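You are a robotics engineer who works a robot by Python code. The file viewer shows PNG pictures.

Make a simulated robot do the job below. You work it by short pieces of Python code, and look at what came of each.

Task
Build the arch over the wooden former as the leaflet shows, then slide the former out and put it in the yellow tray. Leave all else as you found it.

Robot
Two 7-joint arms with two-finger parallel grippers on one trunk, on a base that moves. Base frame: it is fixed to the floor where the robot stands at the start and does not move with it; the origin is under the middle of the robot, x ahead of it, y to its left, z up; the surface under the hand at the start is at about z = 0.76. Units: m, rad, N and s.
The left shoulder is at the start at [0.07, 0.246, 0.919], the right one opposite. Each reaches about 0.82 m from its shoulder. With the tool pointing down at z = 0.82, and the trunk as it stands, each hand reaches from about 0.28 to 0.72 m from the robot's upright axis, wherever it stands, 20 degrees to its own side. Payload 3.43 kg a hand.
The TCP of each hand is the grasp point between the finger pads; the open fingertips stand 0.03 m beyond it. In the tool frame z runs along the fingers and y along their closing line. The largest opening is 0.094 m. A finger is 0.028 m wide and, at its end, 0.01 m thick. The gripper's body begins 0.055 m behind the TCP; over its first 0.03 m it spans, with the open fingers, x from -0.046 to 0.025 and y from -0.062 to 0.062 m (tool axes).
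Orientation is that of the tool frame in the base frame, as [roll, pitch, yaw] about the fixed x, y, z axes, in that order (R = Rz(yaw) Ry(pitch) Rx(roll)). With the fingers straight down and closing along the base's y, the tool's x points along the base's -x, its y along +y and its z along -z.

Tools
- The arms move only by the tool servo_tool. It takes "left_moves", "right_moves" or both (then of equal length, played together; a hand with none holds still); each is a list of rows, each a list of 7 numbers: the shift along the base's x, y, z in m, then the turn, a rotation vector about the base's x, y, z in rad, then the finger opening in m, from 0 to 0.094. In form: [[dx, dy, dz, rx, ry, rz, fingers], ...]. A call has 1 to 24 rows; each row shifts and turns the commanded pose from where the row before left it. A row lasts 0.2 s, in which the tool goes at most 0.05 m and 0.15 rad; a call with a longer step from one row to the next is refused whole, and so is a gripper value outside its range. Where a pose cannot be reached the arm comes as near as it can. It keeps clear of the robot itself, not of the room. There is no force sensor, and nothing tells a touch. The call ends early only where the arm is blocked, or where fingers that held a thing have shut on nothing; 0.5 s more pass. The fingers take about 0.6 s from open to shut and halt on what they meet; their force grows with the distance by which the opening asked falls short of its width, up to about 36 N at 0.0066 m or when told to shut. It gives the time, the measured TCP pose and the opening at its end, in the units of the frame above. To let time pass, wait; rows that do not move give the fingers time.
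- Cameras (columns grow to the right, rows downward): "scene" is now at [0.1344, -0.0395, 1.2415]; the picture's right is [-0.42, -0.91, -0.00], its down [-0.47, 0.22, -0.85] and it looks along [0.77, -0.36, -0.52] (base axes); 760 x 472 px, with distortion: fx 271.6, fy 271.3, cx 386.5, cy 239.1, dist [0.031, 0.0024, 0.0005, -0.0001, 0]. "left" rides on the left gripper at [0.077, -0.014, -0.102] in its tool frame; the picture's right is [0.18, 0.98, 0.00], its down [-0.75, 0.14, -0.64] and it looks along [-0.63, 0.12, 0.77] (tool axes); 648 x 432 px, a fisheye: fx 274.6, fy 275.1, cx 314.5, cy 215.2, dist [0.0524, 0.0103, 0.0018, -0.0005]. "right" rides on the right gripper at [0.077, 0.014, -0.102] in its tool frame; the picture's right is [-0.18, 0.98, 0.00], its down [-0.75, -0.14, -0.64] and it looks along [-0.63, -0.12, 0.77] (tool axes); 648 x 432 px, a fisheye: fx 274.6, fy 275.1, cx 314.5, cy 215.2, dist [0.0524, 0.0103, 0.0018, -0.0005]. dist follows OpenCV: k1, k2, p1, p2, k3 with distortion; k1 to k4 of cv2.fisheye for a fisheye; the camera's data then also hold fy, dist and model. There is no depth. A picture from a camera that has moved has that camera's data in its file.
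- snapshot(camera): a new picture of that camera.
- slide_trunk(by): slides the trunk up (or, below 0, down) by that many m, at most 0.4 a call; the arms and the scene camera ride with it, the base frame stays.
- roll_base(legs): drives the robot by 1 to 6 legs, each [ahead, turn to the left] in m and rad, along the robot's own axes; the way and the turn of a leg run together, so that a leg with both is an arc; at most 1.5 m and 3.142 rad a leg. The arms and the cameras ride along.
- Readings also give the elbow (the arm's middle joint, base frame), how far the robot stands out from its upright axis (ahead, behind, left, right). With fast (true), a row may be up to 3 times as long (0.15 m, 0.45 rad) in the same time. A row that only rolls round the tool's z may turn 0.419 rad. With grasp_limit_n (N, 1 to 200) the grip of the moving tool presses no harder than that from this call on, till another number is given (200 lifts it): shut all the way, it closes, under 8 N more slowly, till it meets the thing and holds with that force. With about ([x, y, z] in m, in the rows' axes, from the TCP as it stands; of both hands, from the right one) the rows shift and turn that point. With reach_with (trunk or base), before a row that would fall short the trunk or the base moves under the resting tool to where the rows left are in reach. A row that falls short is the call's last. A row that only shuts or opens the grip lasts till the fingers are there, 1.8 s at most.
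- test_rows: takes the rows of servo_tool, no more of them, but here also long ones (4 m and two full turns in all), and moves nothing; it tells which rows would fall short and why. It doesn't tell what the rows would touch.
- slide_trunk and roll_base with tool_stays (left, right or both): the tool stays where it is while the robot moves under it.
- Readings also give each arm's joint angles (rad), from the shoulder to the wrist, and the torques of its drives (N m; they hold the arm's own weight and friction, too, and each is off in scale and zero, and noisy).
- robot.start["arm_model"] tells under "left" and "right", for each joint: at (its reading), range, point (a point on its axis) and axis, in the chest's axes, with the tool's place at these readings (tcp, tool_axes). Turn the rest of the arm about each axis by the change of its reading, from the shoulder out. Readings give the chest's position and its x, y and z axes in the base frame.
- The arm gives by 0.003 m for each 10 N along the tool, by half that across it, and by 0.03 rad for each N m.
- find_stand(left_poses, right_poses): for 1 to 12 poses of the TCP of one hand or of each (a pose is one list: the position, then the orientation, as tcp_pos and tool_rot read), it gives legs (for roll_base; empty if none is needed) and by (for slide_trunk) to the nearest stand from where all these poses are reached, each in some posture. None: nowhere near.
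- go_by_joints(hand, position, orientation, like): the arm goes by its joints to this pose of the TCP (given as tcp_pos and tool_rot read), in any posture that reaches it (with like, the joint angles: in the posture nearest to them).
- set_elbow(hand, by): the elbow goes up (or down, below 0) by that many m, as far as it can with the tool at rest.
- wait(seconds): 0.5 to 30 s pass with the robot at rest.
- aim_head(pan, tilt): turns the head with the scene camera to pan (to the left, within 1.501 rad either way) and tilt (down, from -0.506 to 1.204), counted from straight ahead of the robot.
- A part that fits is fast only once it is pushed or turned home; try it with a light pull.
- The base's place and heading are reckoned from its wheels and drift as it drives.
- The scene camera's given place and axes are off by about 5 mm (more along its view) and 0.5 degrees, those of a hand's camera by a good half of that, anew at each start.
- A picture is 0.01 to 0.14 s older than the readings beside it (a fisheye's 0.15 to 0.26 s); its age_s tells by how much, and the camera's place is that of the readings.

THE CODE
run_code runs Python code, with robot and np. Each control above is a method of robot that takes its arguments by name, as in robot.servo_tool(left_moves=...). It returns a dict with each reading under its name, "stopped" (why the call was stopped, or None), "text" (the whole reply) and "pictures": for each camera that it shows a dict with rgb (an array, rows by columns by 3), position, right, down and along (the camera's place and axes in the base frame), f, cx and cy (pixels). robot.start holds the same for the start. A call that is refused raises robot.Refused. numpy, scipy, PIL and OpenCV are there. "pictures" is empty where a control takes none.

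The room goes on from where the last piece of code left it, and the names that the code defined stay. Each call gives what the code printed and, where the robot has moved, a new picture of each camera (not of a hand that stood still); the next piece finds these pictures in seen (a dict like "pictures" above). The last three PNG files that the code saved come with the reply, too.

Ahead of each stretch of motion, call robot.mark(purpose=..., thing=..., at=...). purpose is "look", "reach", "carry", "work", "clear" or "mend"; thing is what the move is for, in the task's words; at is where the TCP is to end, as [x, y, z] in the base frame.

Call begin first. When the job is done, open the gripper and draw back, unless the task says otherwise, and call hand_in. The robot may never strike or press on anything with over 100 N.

Request:
begin()

```text
The code runs in /workdir/runs/start0.
time: 0.0
left_tcp_pos: [0.5109, -0.051, 0.983]
left_tool_rot: [-3.141, 0.0, -3.14]
left_finger_gap: 0.0941
left_joint angles: [2.257, -0.077, 1.255, 0.888, 1.56, 2.175, -2.981]
left_joint torques: [14.52, 8.09, 6.39, -3.87, -0.03, 0.04, -0.26]
left_elbow: [0.3017, 0.1959, 1.0934]
right_tcp_pos: [0.4397, -0.3887, 1.0045]
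right_tool_rot: [3.141, 0.0, 3.141]
right_finger_gap: 0.0941
right_joint angles: [2.96, -0.131, -0.532, 1.581, 0.752, -1.772, 0.017]
right_joint torques: [9.16, -3.29, -2.6, -8.28, -0.05, 0.12, 0.07]
right_elbow: [0.1478, -0.2254, 1.1995]
trunk travel left (down, up): [-0.499, 0.341]
robot x, y, heading: [-0.0027, -0.0006, -0.001]
stands out: [0.567, 0.272, 0.309, 0.451]
chest position: [0.0005, -0.0001, 0.9192]
chest axes: [[1.0, 0.0, -0.0001], [0.0, 1.0, 0.0001], [0.0001, -0.0001, 1.0]]
head pan, tilt: [-0.436, 0.548]
at 0 s; pictures: scene, right, left
```

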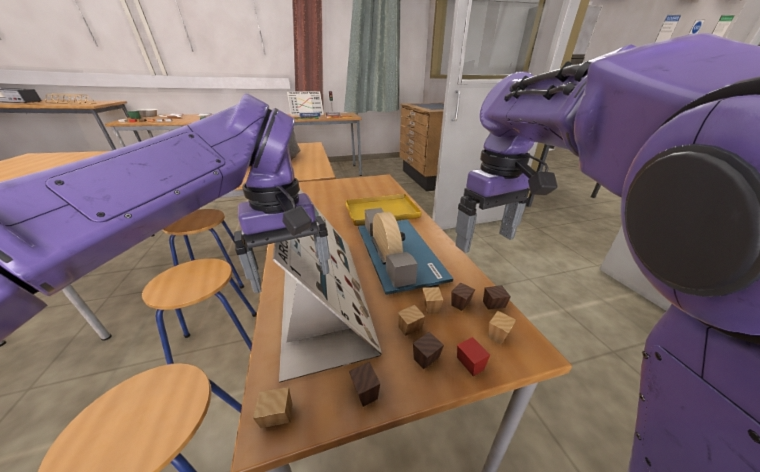

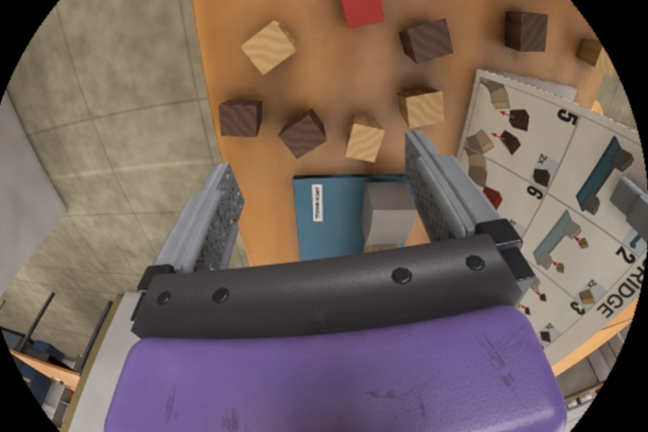

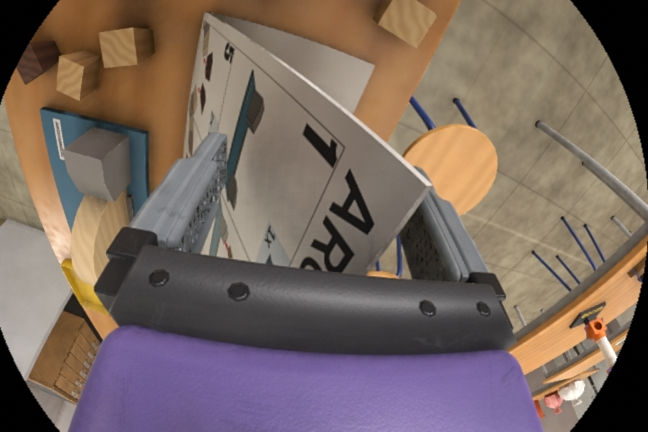

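```python
from PIL import Image
import cv2, os
print(os.getcwd())
s=robot.start
print(s.keys())
for k,p in s['pictures'].items():
    print(k,{a:(b if a!='rgb' else b.shape) for a,b in p.items()})
    Image.fromarray(p['rgb']).save(f'start_{k}.png')
print(s['arm_model'])
def crop(p,x0,y0,x1,y1,sc,name):
    im=Image.fromarray(p['rgb']).crop((x0,y0,x1,y1)).resize((int((x1-x0)*sc),int((y1-y0)*sc)),Image.BICUBIC); im.save(name)
crop(s['pictures']['scene'],230,170,590,450,4,'a.png')
crop(s['pictures']['right'],430,40,648,370,4,'b.png')
crop(s['pictures']['left'],0,0,440,320,3,'c.png')
```

```text
/workdir/runs/start0
dict_keys(['stopped', 'text', 'time', 'left_tcp_pos', 'left_tool_rot', 'left_finger_gap', 'left_joint angles', 'left_joint torques', 'left_elbow', 'right_tcp_pos', 'right_tool_rot', 'right_finger_gap', 'right_joint angles', 'right_joint torques', 'right_elbow', 'trunk travel left (down, up)', 'robot x, y, heading', 'stands out', 'chest position', 'chest axes', 'head pan, tilt', 'pictures', 'arm_model'])
scene {'position': array([ 0.1344, -0.0395,  1.2415]), 'right': array([-4.232e-01, -9.061e-01, -1.000e-04]), 'down': array([-0.472 ,  0.2205, -0.8536]), 'along': array([ 0.7734, -0.3612, -0.521 ]), 'f': 271.6, 'cx': 386.5, 'cy': 239.1, 'fy': 271.3, 'dist': array([ 0.031 ,  0.0024,  0.0005, -0.0001,  0.    ]), 'model': 'radial', 'age_s': 0.041, 'rgb': (472, 760, 3)}
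right {'position': array([ 0.3624, -0.3749,  1.1066]), 'right': array([ 1.838e-01,  9.829e-01, -2.000e-04]), 'down': array([ 0.7535, -0.1408,  0.6422]), 'along': array([ 0.6313, -0.1183, -0.7665]), 'f': 274.6, 'cx': 314.5, 'cy': 215.2, 'fy': 275.1, 'dist': array([ 0.0524,  0.0103,  0.0018, -0.0005]), 'model': 'fisheye', 'age_s': 0.227, 'rgb': (432, 648, 3)}
left {'position': array([ 0.4357, -0.0643,  1.0843]), 'right': array([-1.864e-01,  9.825e-01,  4.000e-04]), 'down': array([0.7535, 0.1427, 0.6418]), 'along': array([ 0.6304,  0.1199, -0.7669]), 'f': 274.6, 'cx': 314.5, 'cy': 215.2, 'fy': 275.1, 'dist': array([ 0.0524,  0.0103,  0.0018, -0.0005]), 'model': 'fisheye', 'age_s': 0.215, 'rgb': (432, 648, 3)}
{'left': {'at': [2.25689, -0.07749, 1.25402, 0.88767, 1.56015, 2.17468, -2.98137], 'range': [[-1.15192, 2.96706], [-0.40143, 2.56563], [-2.56563, 2.56563], [0.03491, 2.51327], [-2.86234, 2.86234], [-2.86234, 2.86234], [-3.00197, 3.00197]], 'point': [[0.0699, 0.1772, 0.0001], [0.0699, 0.2464, 0.0], [0.1369, 0.2397, 0.0549], [0.2974, 0.1959, 0.1745], [0.3762, 0.128, 0.2132], [0.5117, -0.0502, 0.2532], [0.5118, -0.0502, 0.1982]], 'axis': [[0.0, -1.0, 0.0001], [-0.6337, 0.0001, 0.7736], [-0.7713, 0.0773, -0.6318], [0.6208, 0.3104, -0.7199], [-0.5958, 0.7836, -0.1759], [0.1375, 0.855, 0.5001], [-0.0002, 0.0002, 1.0]], 'slides': [False, False, False, False, False, False, False], 'tcp': [0.5118, -0.0503, 0.0632], 'tool_axes': [[-1.0, -0.0006, -0.0002], [-0.0006, 1.0, -0.0002], [0.0002, -0.0002, -1.0]]}, 'right': {'at': [2.96008, -0.1302, -0.53145, 1.58127, 0.75294, -1.77081, 0.0178], 'range': [[-1.15192, 2.96706], [-0.40143, 2.56563], [-2.56563, 2.56563], [0.03491, 2.51327], [-2.86234, 2.86234], [-2.86234, 2.86234], [-3.00197, 3.00197]], 'point': [[0.0699, -0.177, 0.0001], [0.0699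, -0.2462, 0.0001], [0.0854, -0.2349, 0.0848], [0.1472, -0.2235, 0.2798], [0.2445, -0.2737, 0.2979], [0.4397, -0.3883, 0.2749], [0.4397, -0.3883, 0.2199]], 'axis': [[0.0, -1.0, 0.0001], [0.9836, 0.0, -0.1804], [0.1789, 0.1299, 0.9753], [0.4783, 0.8547, -0.2016], [0.8578, -0.5039, -0.101], [0.0156, -0.8659, -0.5001], [0.0002, -0.0001, -1.0]], 'slides': [False, False, False, False, False, False, False], 'tcp': [0.4397, -0.3883, 0.0849], 'tool_axes': [[-1.0, -0.0001, -0.0002], [-0.0001, 1.0, -0.0001], [0.0002, -0.0001, -1.0]]}}
at 0 s; pictures: a.png, b.png, c.png
```

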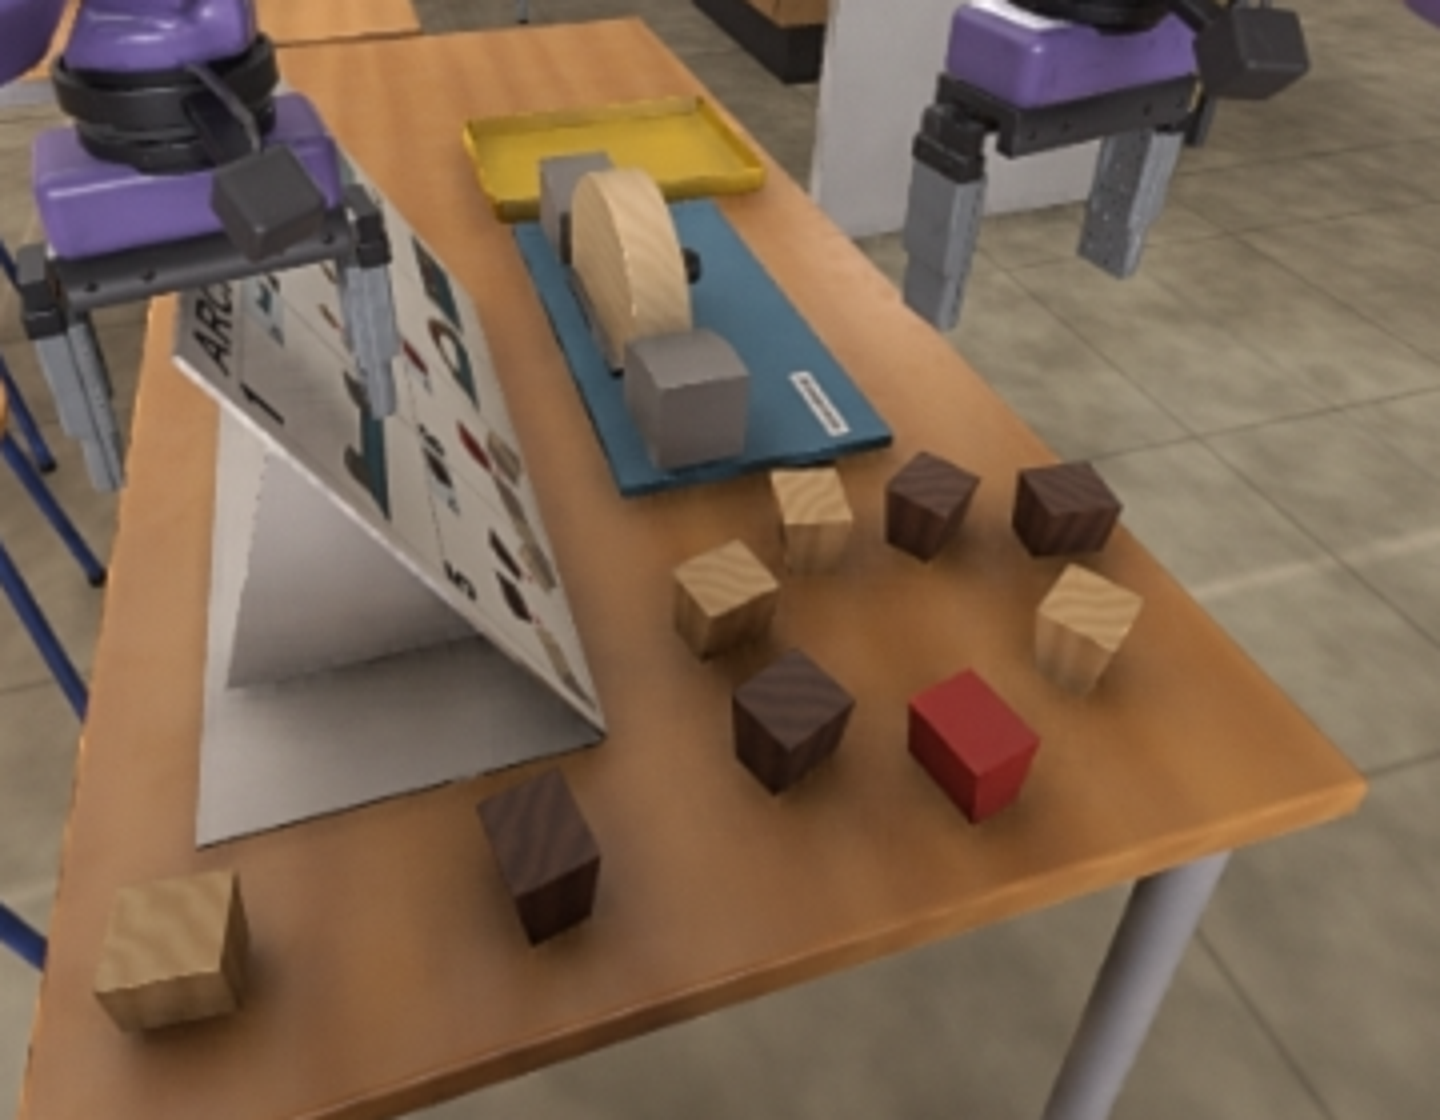

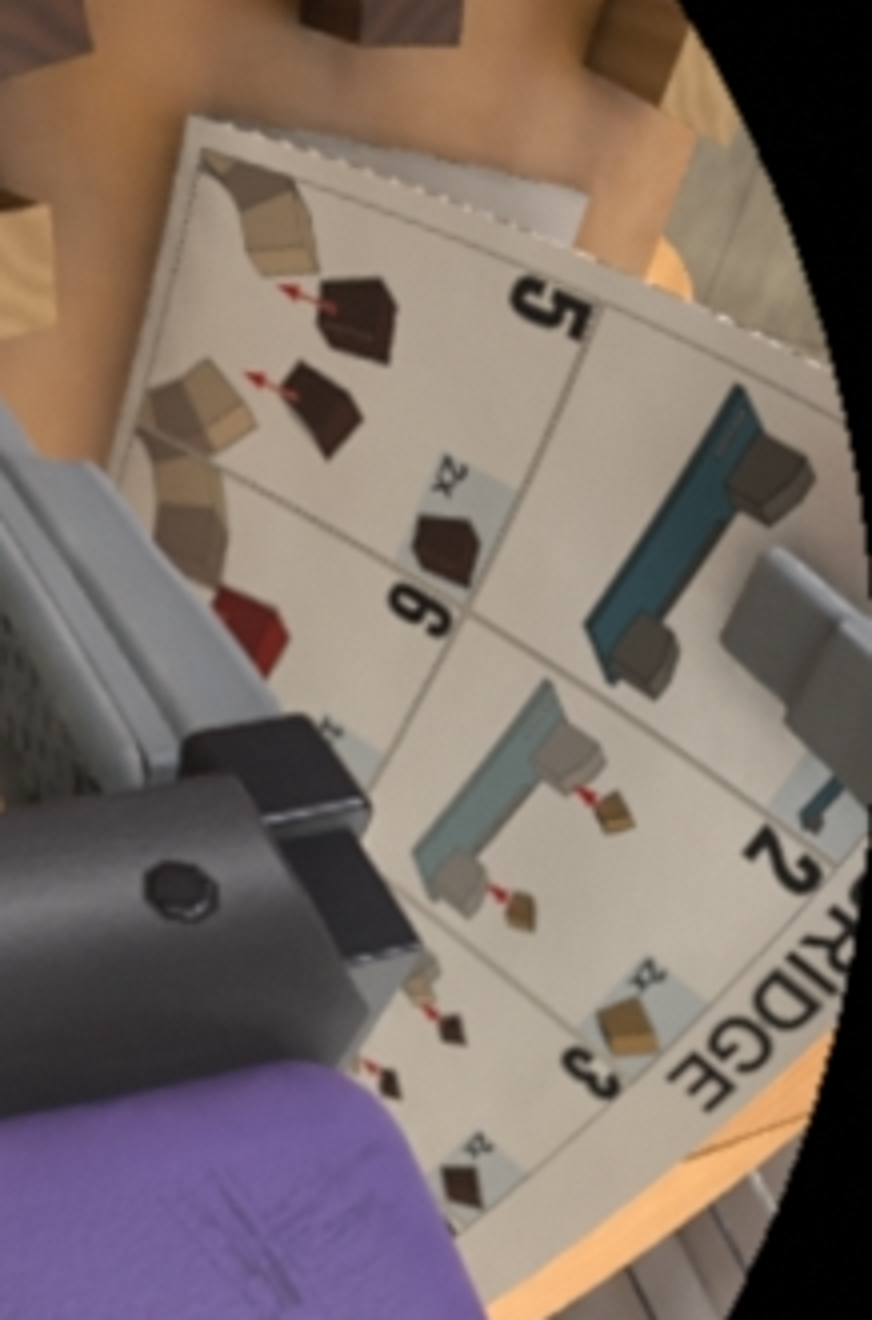

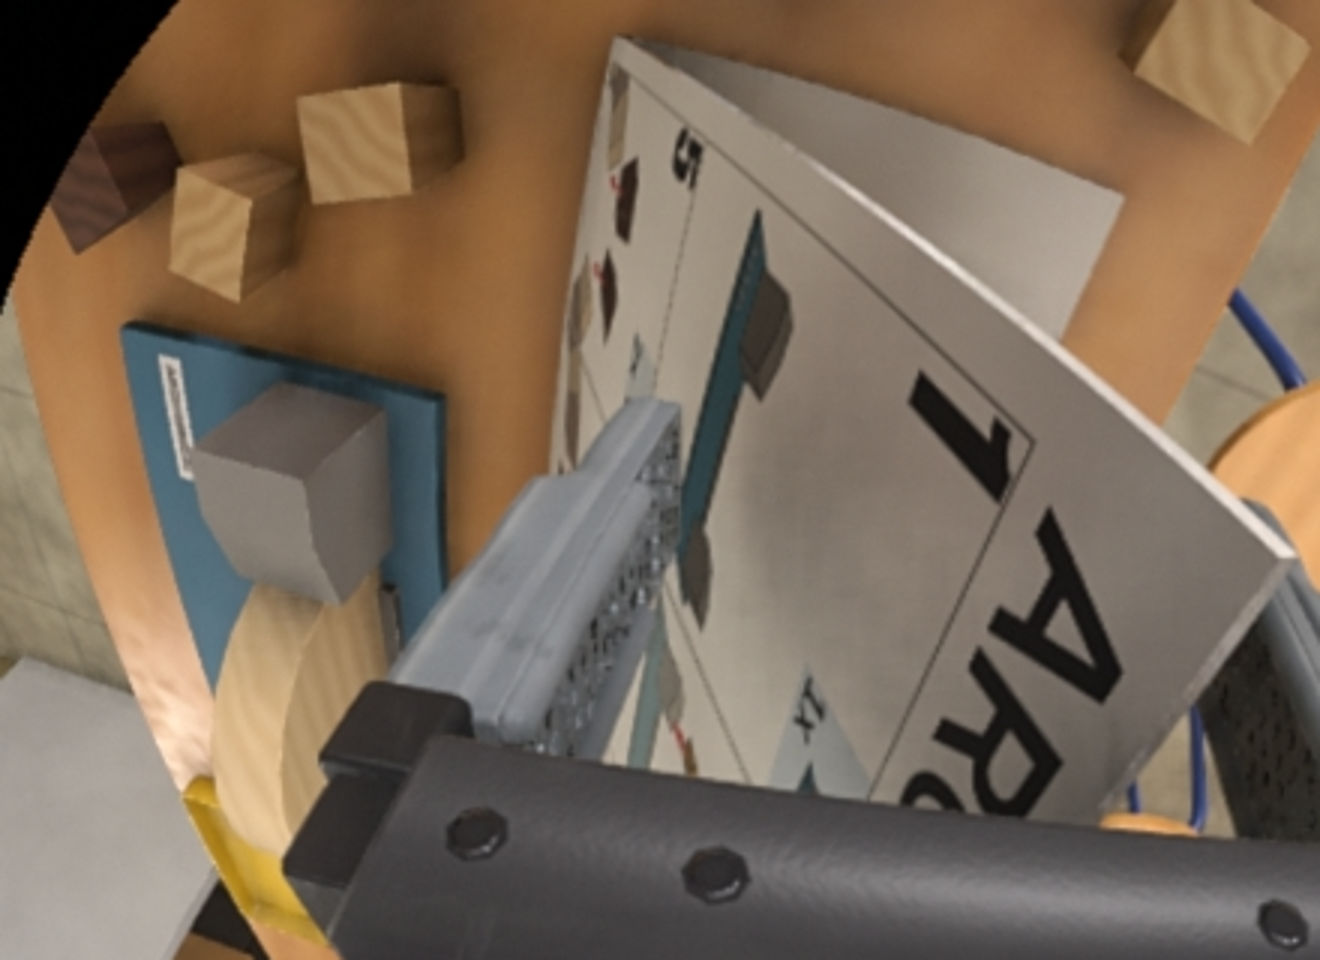

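```python
from scipy.spatial.transform import Rotation as Rot
from scipy.optimize import least_squares
def Kmat(p): return np.array([[p['f'],0,p['cx']],[0,p['fy'],p['cy']],[0,0,1.]])
def Rcam(p):
    M=np.array([p['right'],p['down'],p['along']],float).T
    u,s_,vt=np.linalg.svd(M); return u@vt
def proj(p,X):
    X=np.atleast_2d(np.array(X,float)); Xc=(X-p['position'])@Rcam(p)
    d=p['dist']
    if p['model']=='fisheye':
        r=np.hypot(Xc[:,0],Xc[:,1])+1e-12; th=np.arctan2(r,Xc[:,2])
        td=th*(1+d[0]*th**2+d[1]*th**4+d[2]*th**6+d[3]*th**8)
        return np.c_[p['f']*td*Xc[:,0]/r+p['cx'],p['fy']*td*Xc[:,1]/r+p['cy']]
    z=np.maximum(Xc[:,2],1e-3)
    x=Xc[:,0]/z;y=Xc[:,1]/z;r2=x*x+y*y
    k=1+d[0]*r2+d[1]*r2**2+d[4]*r2**3
    xd=x*k+2*d[2]*x*y+d[3]*(r2+2*x*x); yd=y*k+d[2]*(r2+2*y*y)+2*d[3]*x*y
    return np.c_[p['f']*xd+p['cx'],p['fy']*yd+p['cy']]
def ray(p,uv):
    uv=np.atleast_2d(np.array(uv,float)); d=p['dist']
    if p['model']=='fisheye':
        x=(uv[:,0]-p['cx'])/p['f'];y=(uv[:,1]-p['cy'])/p['fy'];td=np.hypot(x,y)+1e-12
        th=td.copy()
        for _ in range(30): th=td/(1+d[0]*th**2+d[1]*th**4+d[2]*th**6+d[3]*th**8)
        v=np.c_[np.sin(th)*x/td,np.sin(th)*y/td,np.cos(th)]
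    else:
        q=cv2.undistortPointsIter(uv.reshape(-1,1,2),Kmat(p),np.array(d),None,None,(3,50,1e-9)).reshape(-1,2)
        v=np.c_[q,np.ones(len(q))]; v/=np.linalg.norm(v,axis=1)[:,None]
    return v@Rcam(p).T
def onz(p,uv,z):
    v=ray(p,uv); t=(z-p['position'][2])/v[:,2]
    return p['position']+v*t[:,None]
def tri(obs):
    A=np.zeros((3,3));b=np.zeros(3)
    for p,uv in obs:
        v=ray(p,uv)[0];M=np.eye(3)-np.outer(v,v);A+=M;b+=M@p['position']
    X=np.linalg.solve(A,b)
    return X,[np.round(proj(p,X)[0]-uv,1) for p,uv in obs]
def planeview(p,O,ex,ey,w,h,res):
    O,ex,ey=map(np.array,(O,ex,ey))
    a,b=np.meshgrid(np.arange(int(w/res))*res,np.arange(int(h/res))*res)
    X=O+a.reshape(-1,1)*ex+b.reshape(-1,1)*ey
    uv=proj(p,X).astype(np.float32)
    return cv2.remap(p['rgb'],uv[:,0].reshape(a.shape),uv[:,1].reshape(a.shape),cv2.INTER_CUBIC)
np.set_printoptions(precision=4,suppress=True,linewidth=160)
S,Rr,L=[s['pictures'][k] for k in('scene','right','left')]
sa=lambda x,y:(230+x/4-.5,170+y/4-.5)
lc=lambda x,y:(x/3-.5,y/3-.5)
rb=lambda x,y:(430+x/4-.5,40+y/4-.5)
print('leaflet bottom corner',tri([(S,sa(605,737)),(L,lc(617,38)),(Rr,rb(190,118))]))
print('leaflet top corner',tri([(S,sa(175,360)),(L,lc(1295,555))]))
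print('leaflet back corner',tri([(S,sa(197,845)),(L,lc(1124,197)),(Rr,rb(588,195))]))
print('base corner',tri([(S,sa(620,490)),(L,lc(440,403))]))
print('base corner',tri([(S,sa(891,436)),(L,lc(122,330)),(Rr,(293.5,178))]))
print(onz(S,[sa(1366,783),sa(640,18),sa(150,300),sa(20,1100),sa(280,1115)],0.76))
print('tray',onz(S,[sa(465,122),sa(700,97),sa(765,170),sa(497,203)],0.78))
print('base',onz(S,[sa(514,226),sa(712,199),sa(891,436),sa(620,490)],0.768))
im=planeview(S,[1.1,0.15,0.76],[0,-1,0],[-1,0,0],0.75,0.95,0.001); Image.fromarray(im).save('a.png')
```

```text
leaflet bottom corner (array([ 0.444 , -0.1776,  0.7693]), [array([2.8, 0.9]), array([2.1, 1.3]), array([2.1, 1.9])])
leaflet top corner (array([ 0.4658, -0.0284,  1.0292]), [array([0.2, 0.1]), array([0.6, 0.7])])
leaflet back corner (array([0.4731, 0.0107, 0.7666]), [array([1.9, 2.1]), array([0.3, 1.4]), array([1.5, 1.9])])
base corner (array([ 0.5842, -0.2457,  0.7921]), [array([ 0.6, -0.8]), array([ 1.7, -0.8])])
base corner (array([ 0.5642, -0.439 ,  0.7789]), [array([2.6, 0. ]), array([ 2.1, -0.4]), array([2.7, 2.2])])
[[ 0.2812 -0.4967  0.76  ]
 [ 1.4762 -0.6847  0.76  ]
 [ 0.9843 -0.0043  0.76  ]
 [ 0.4095  0.0837  0.76  ]
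 [ 0.362  -0.0028  0.76  ]]
tray [[ 1.1833 -0.3376  0.78  ]
 [ 1.1396 -0.5981  0.78  ]
 [ 0.9469 -0.5663  0.78  ]
 [ 0.9912 -0.3067  0.78  ]]
base [[ 0.964  -0.3127  0.768 ]
 [ 0.9349 -0.5014  0.768 ]
 [ 0.5772 -0.4421  0.768 ]
 [ 0.6061 -0.2542  0.768 ]]
at 0 s; pictures: a.png
```

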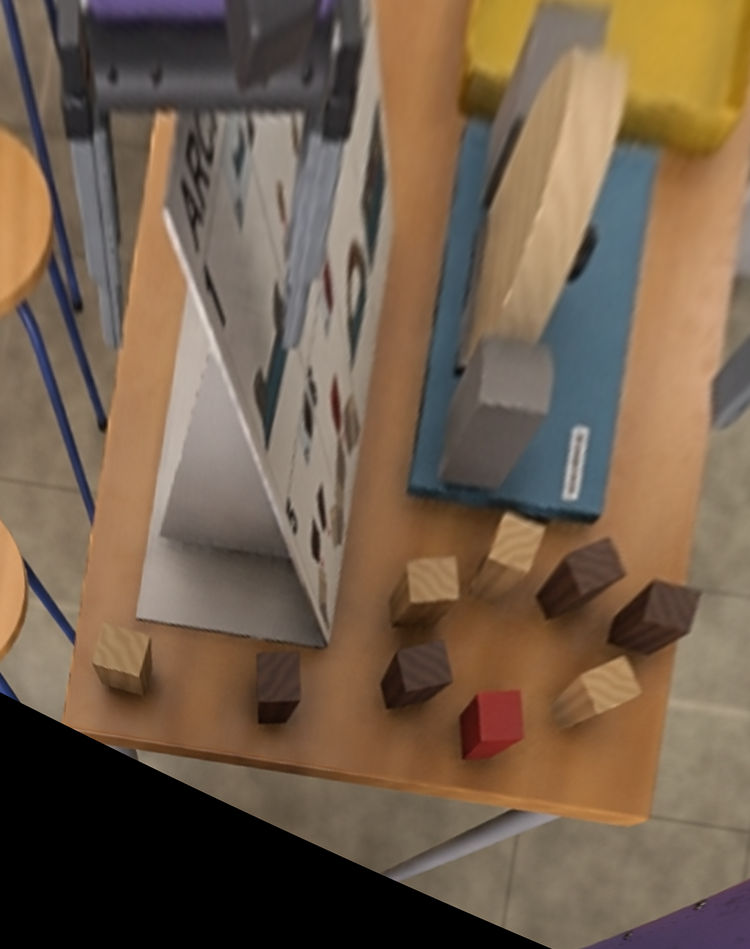

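```python
def avg(cam,n=6):
    ps=[robot.snapshot(camera=cam)['pictures'][cam] for _ in range(n)]
    p=dict(ps[-1]); p['rgb']=np.clip(np.mean([q['rgb'].astype(float) for q in ps],0)+.5,0,255).astype(np.uint8); return p
r=robot.snapshot(camera='right'); print(r['text'])
R0=avg('right',3);S0=avg('scene',3);L0=avg('left',3)
def crop(p,x0,y0,x1,y1,sc,name,gamma=1.0):
    a=(255*(p['rgb']/255.)**gamma).astype(np.uint8)
    im=Image.fromarray(a).crop((x0,y0,x1,y1)).resize((int((x1-x0)*sc),int((y1-y0)*sc)),Image.BICUBIC); im.save(name)
crop(R0,200,0,460,180,6,'a.png',0.7)
crop(S0,385,270,525,385,10,'b.png',0.7)
crop(S0,335,190,465,300,10,'c.png',0.7)
```

```text
taken
at 0 s; pictures: a.png, b.png, c.png
```

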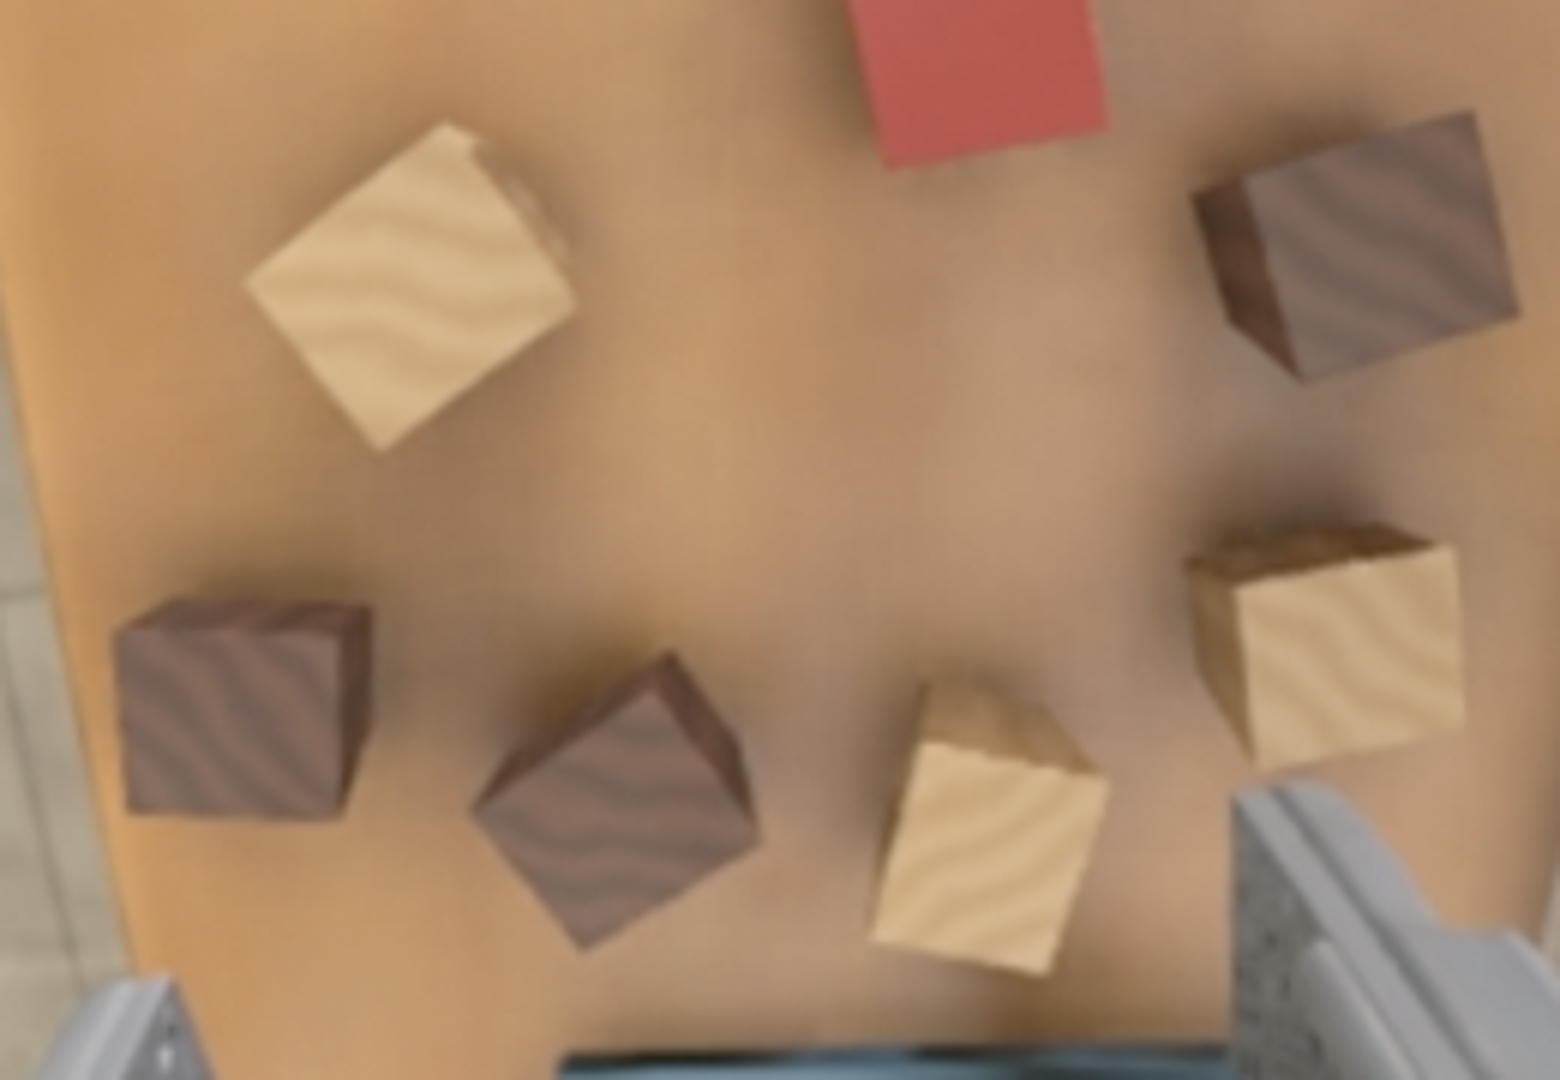

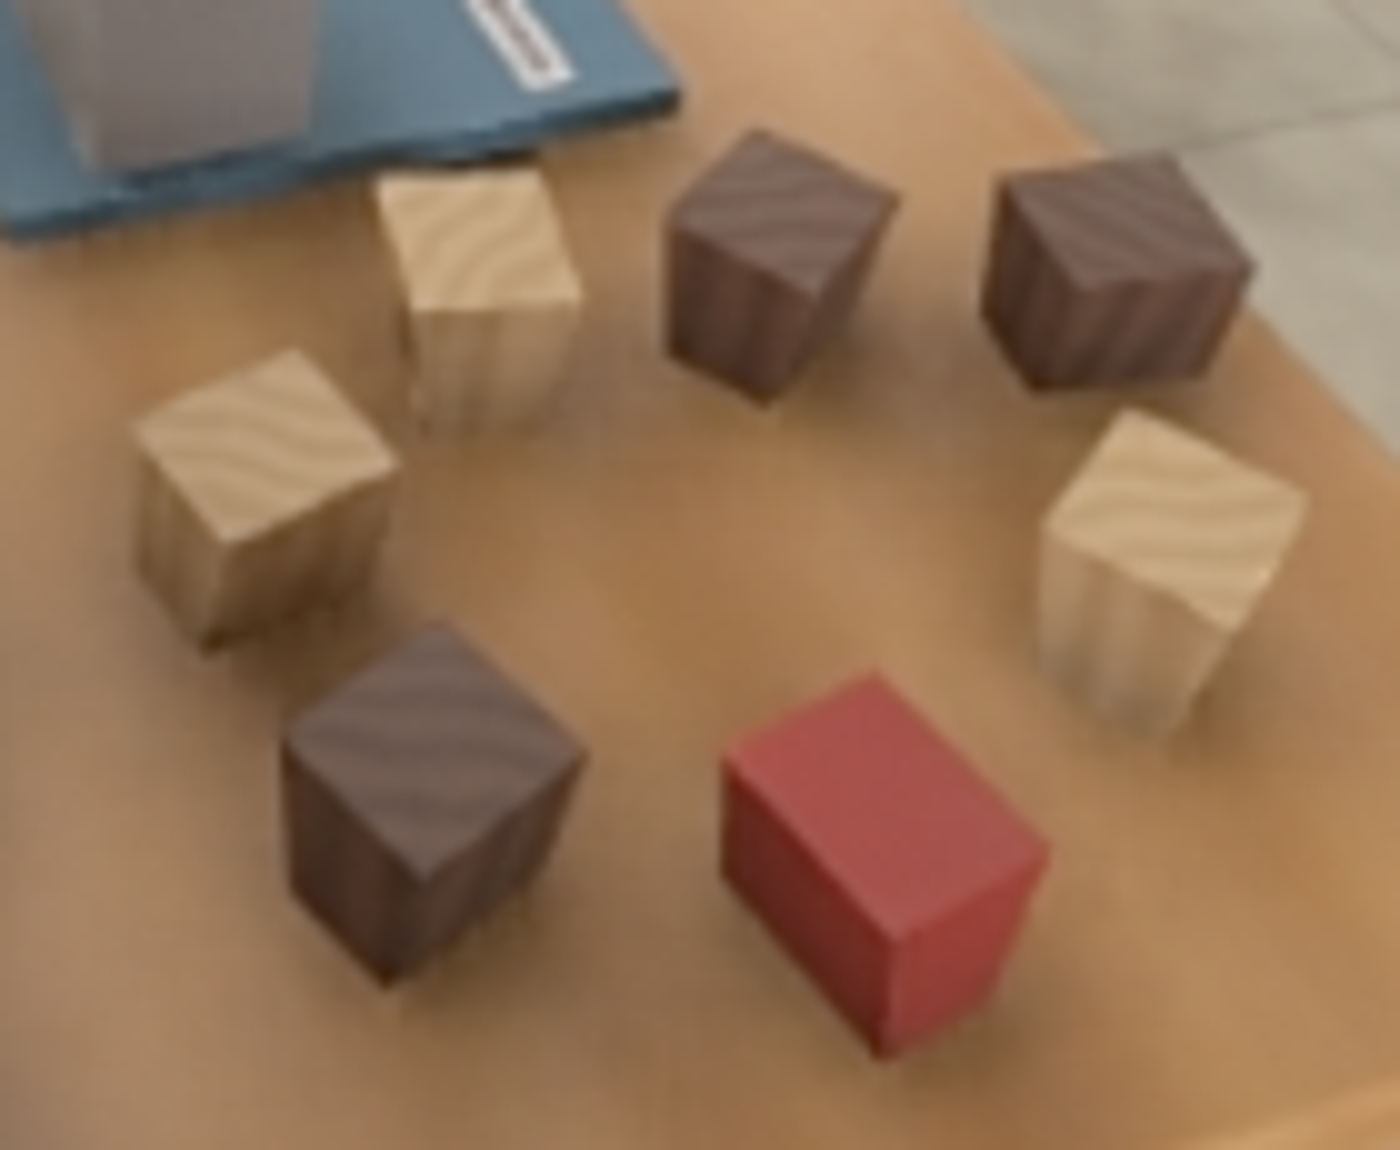

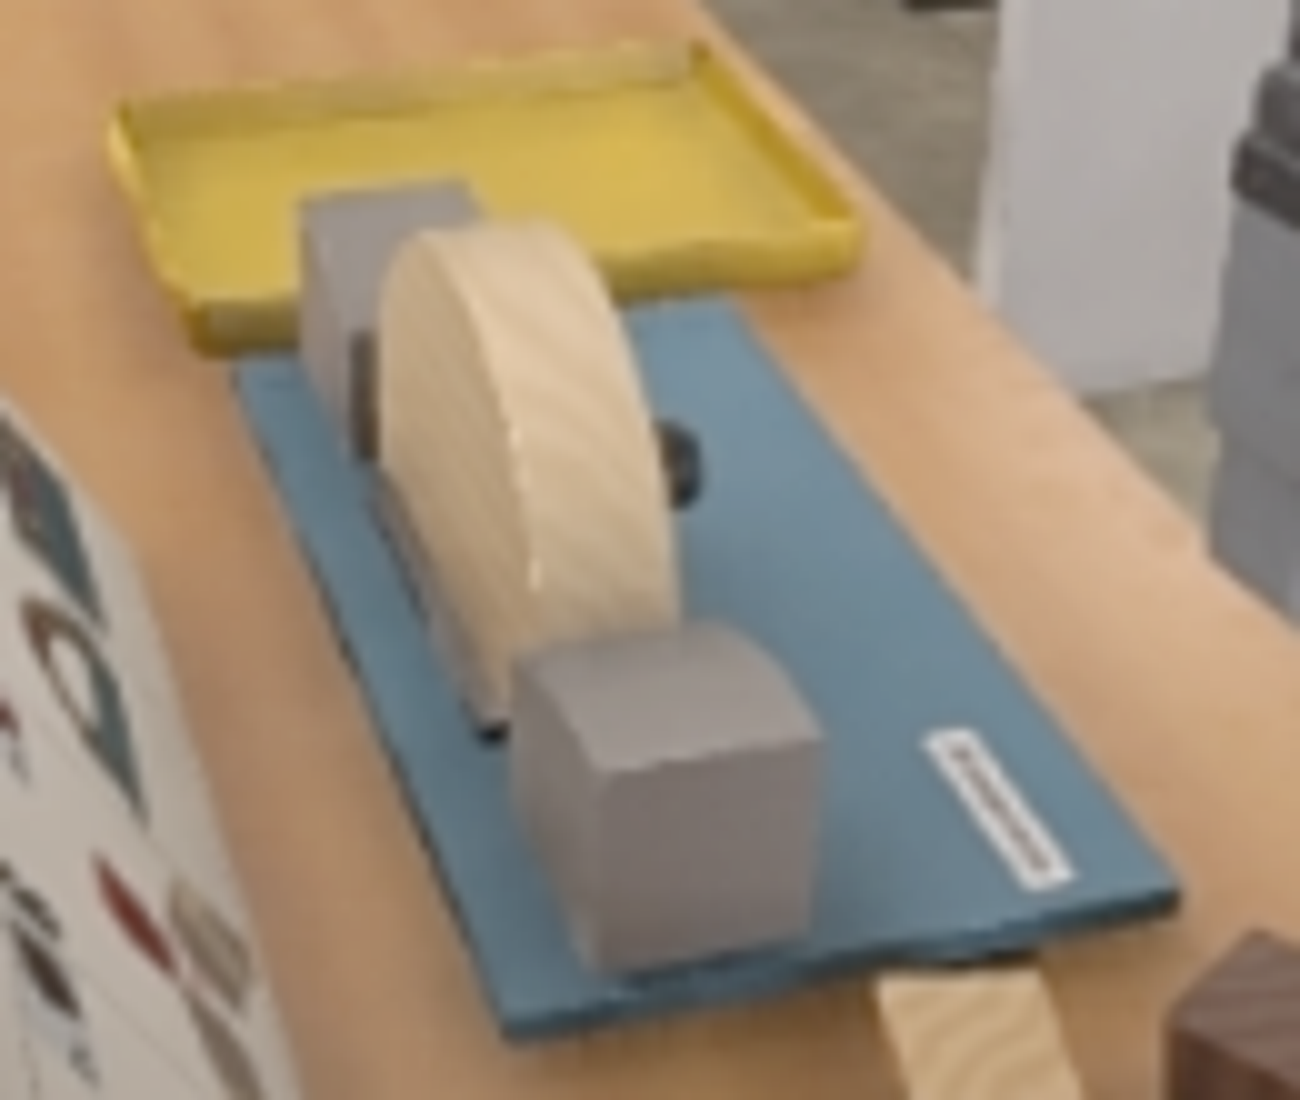

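```python
crop(S0,240,350,400,440,10,'a.png',0.7)
crop(R0,490,0,620,90,10,'b.png',0.7)
im=Image.new('RGB',(1600,1400))
crop(L0,0,10,160,110,10,'t.png',0.7); im.paste(Image.open('t.png'),(0,0))
crop(L0,360,0,450,55,7,'t.png',0.7); im.paste(Image.open('t.png'),(0,1000)); os.remove('t.png'); im.save('c.png')
print('floor pts',onz(S0,[(602,270),(665,312),(440,232),(500,222),(432,190)],0))
print('floor pts right cam',onz(R0,[(68,212),(5,90),(0,285),(50,350),(100,350)],0))
```

```text
floor pts [[ 0.9236 -2.1382  0.    ]
 [ 0.5223 -2.0495  0.    ]
 [ 1.8834 -1.3969  0.    ]
 [ 1.8001 -2.0359  0.    ]
 [ 2.8017 -1.9101  0.    ]]
floor pts right cam [[ 0.9425 -2.1661  0.    ]
 [ 0.0946 -2.0352  0.    ]
 [ 1.6865 -4.8039  0.    ]
 [ 3.7579 -6.4022  0.    ]
 [ 3.2683 -4.1874  0.    ]]
at 0 s; pictures: a.png, b.png, c.png
```

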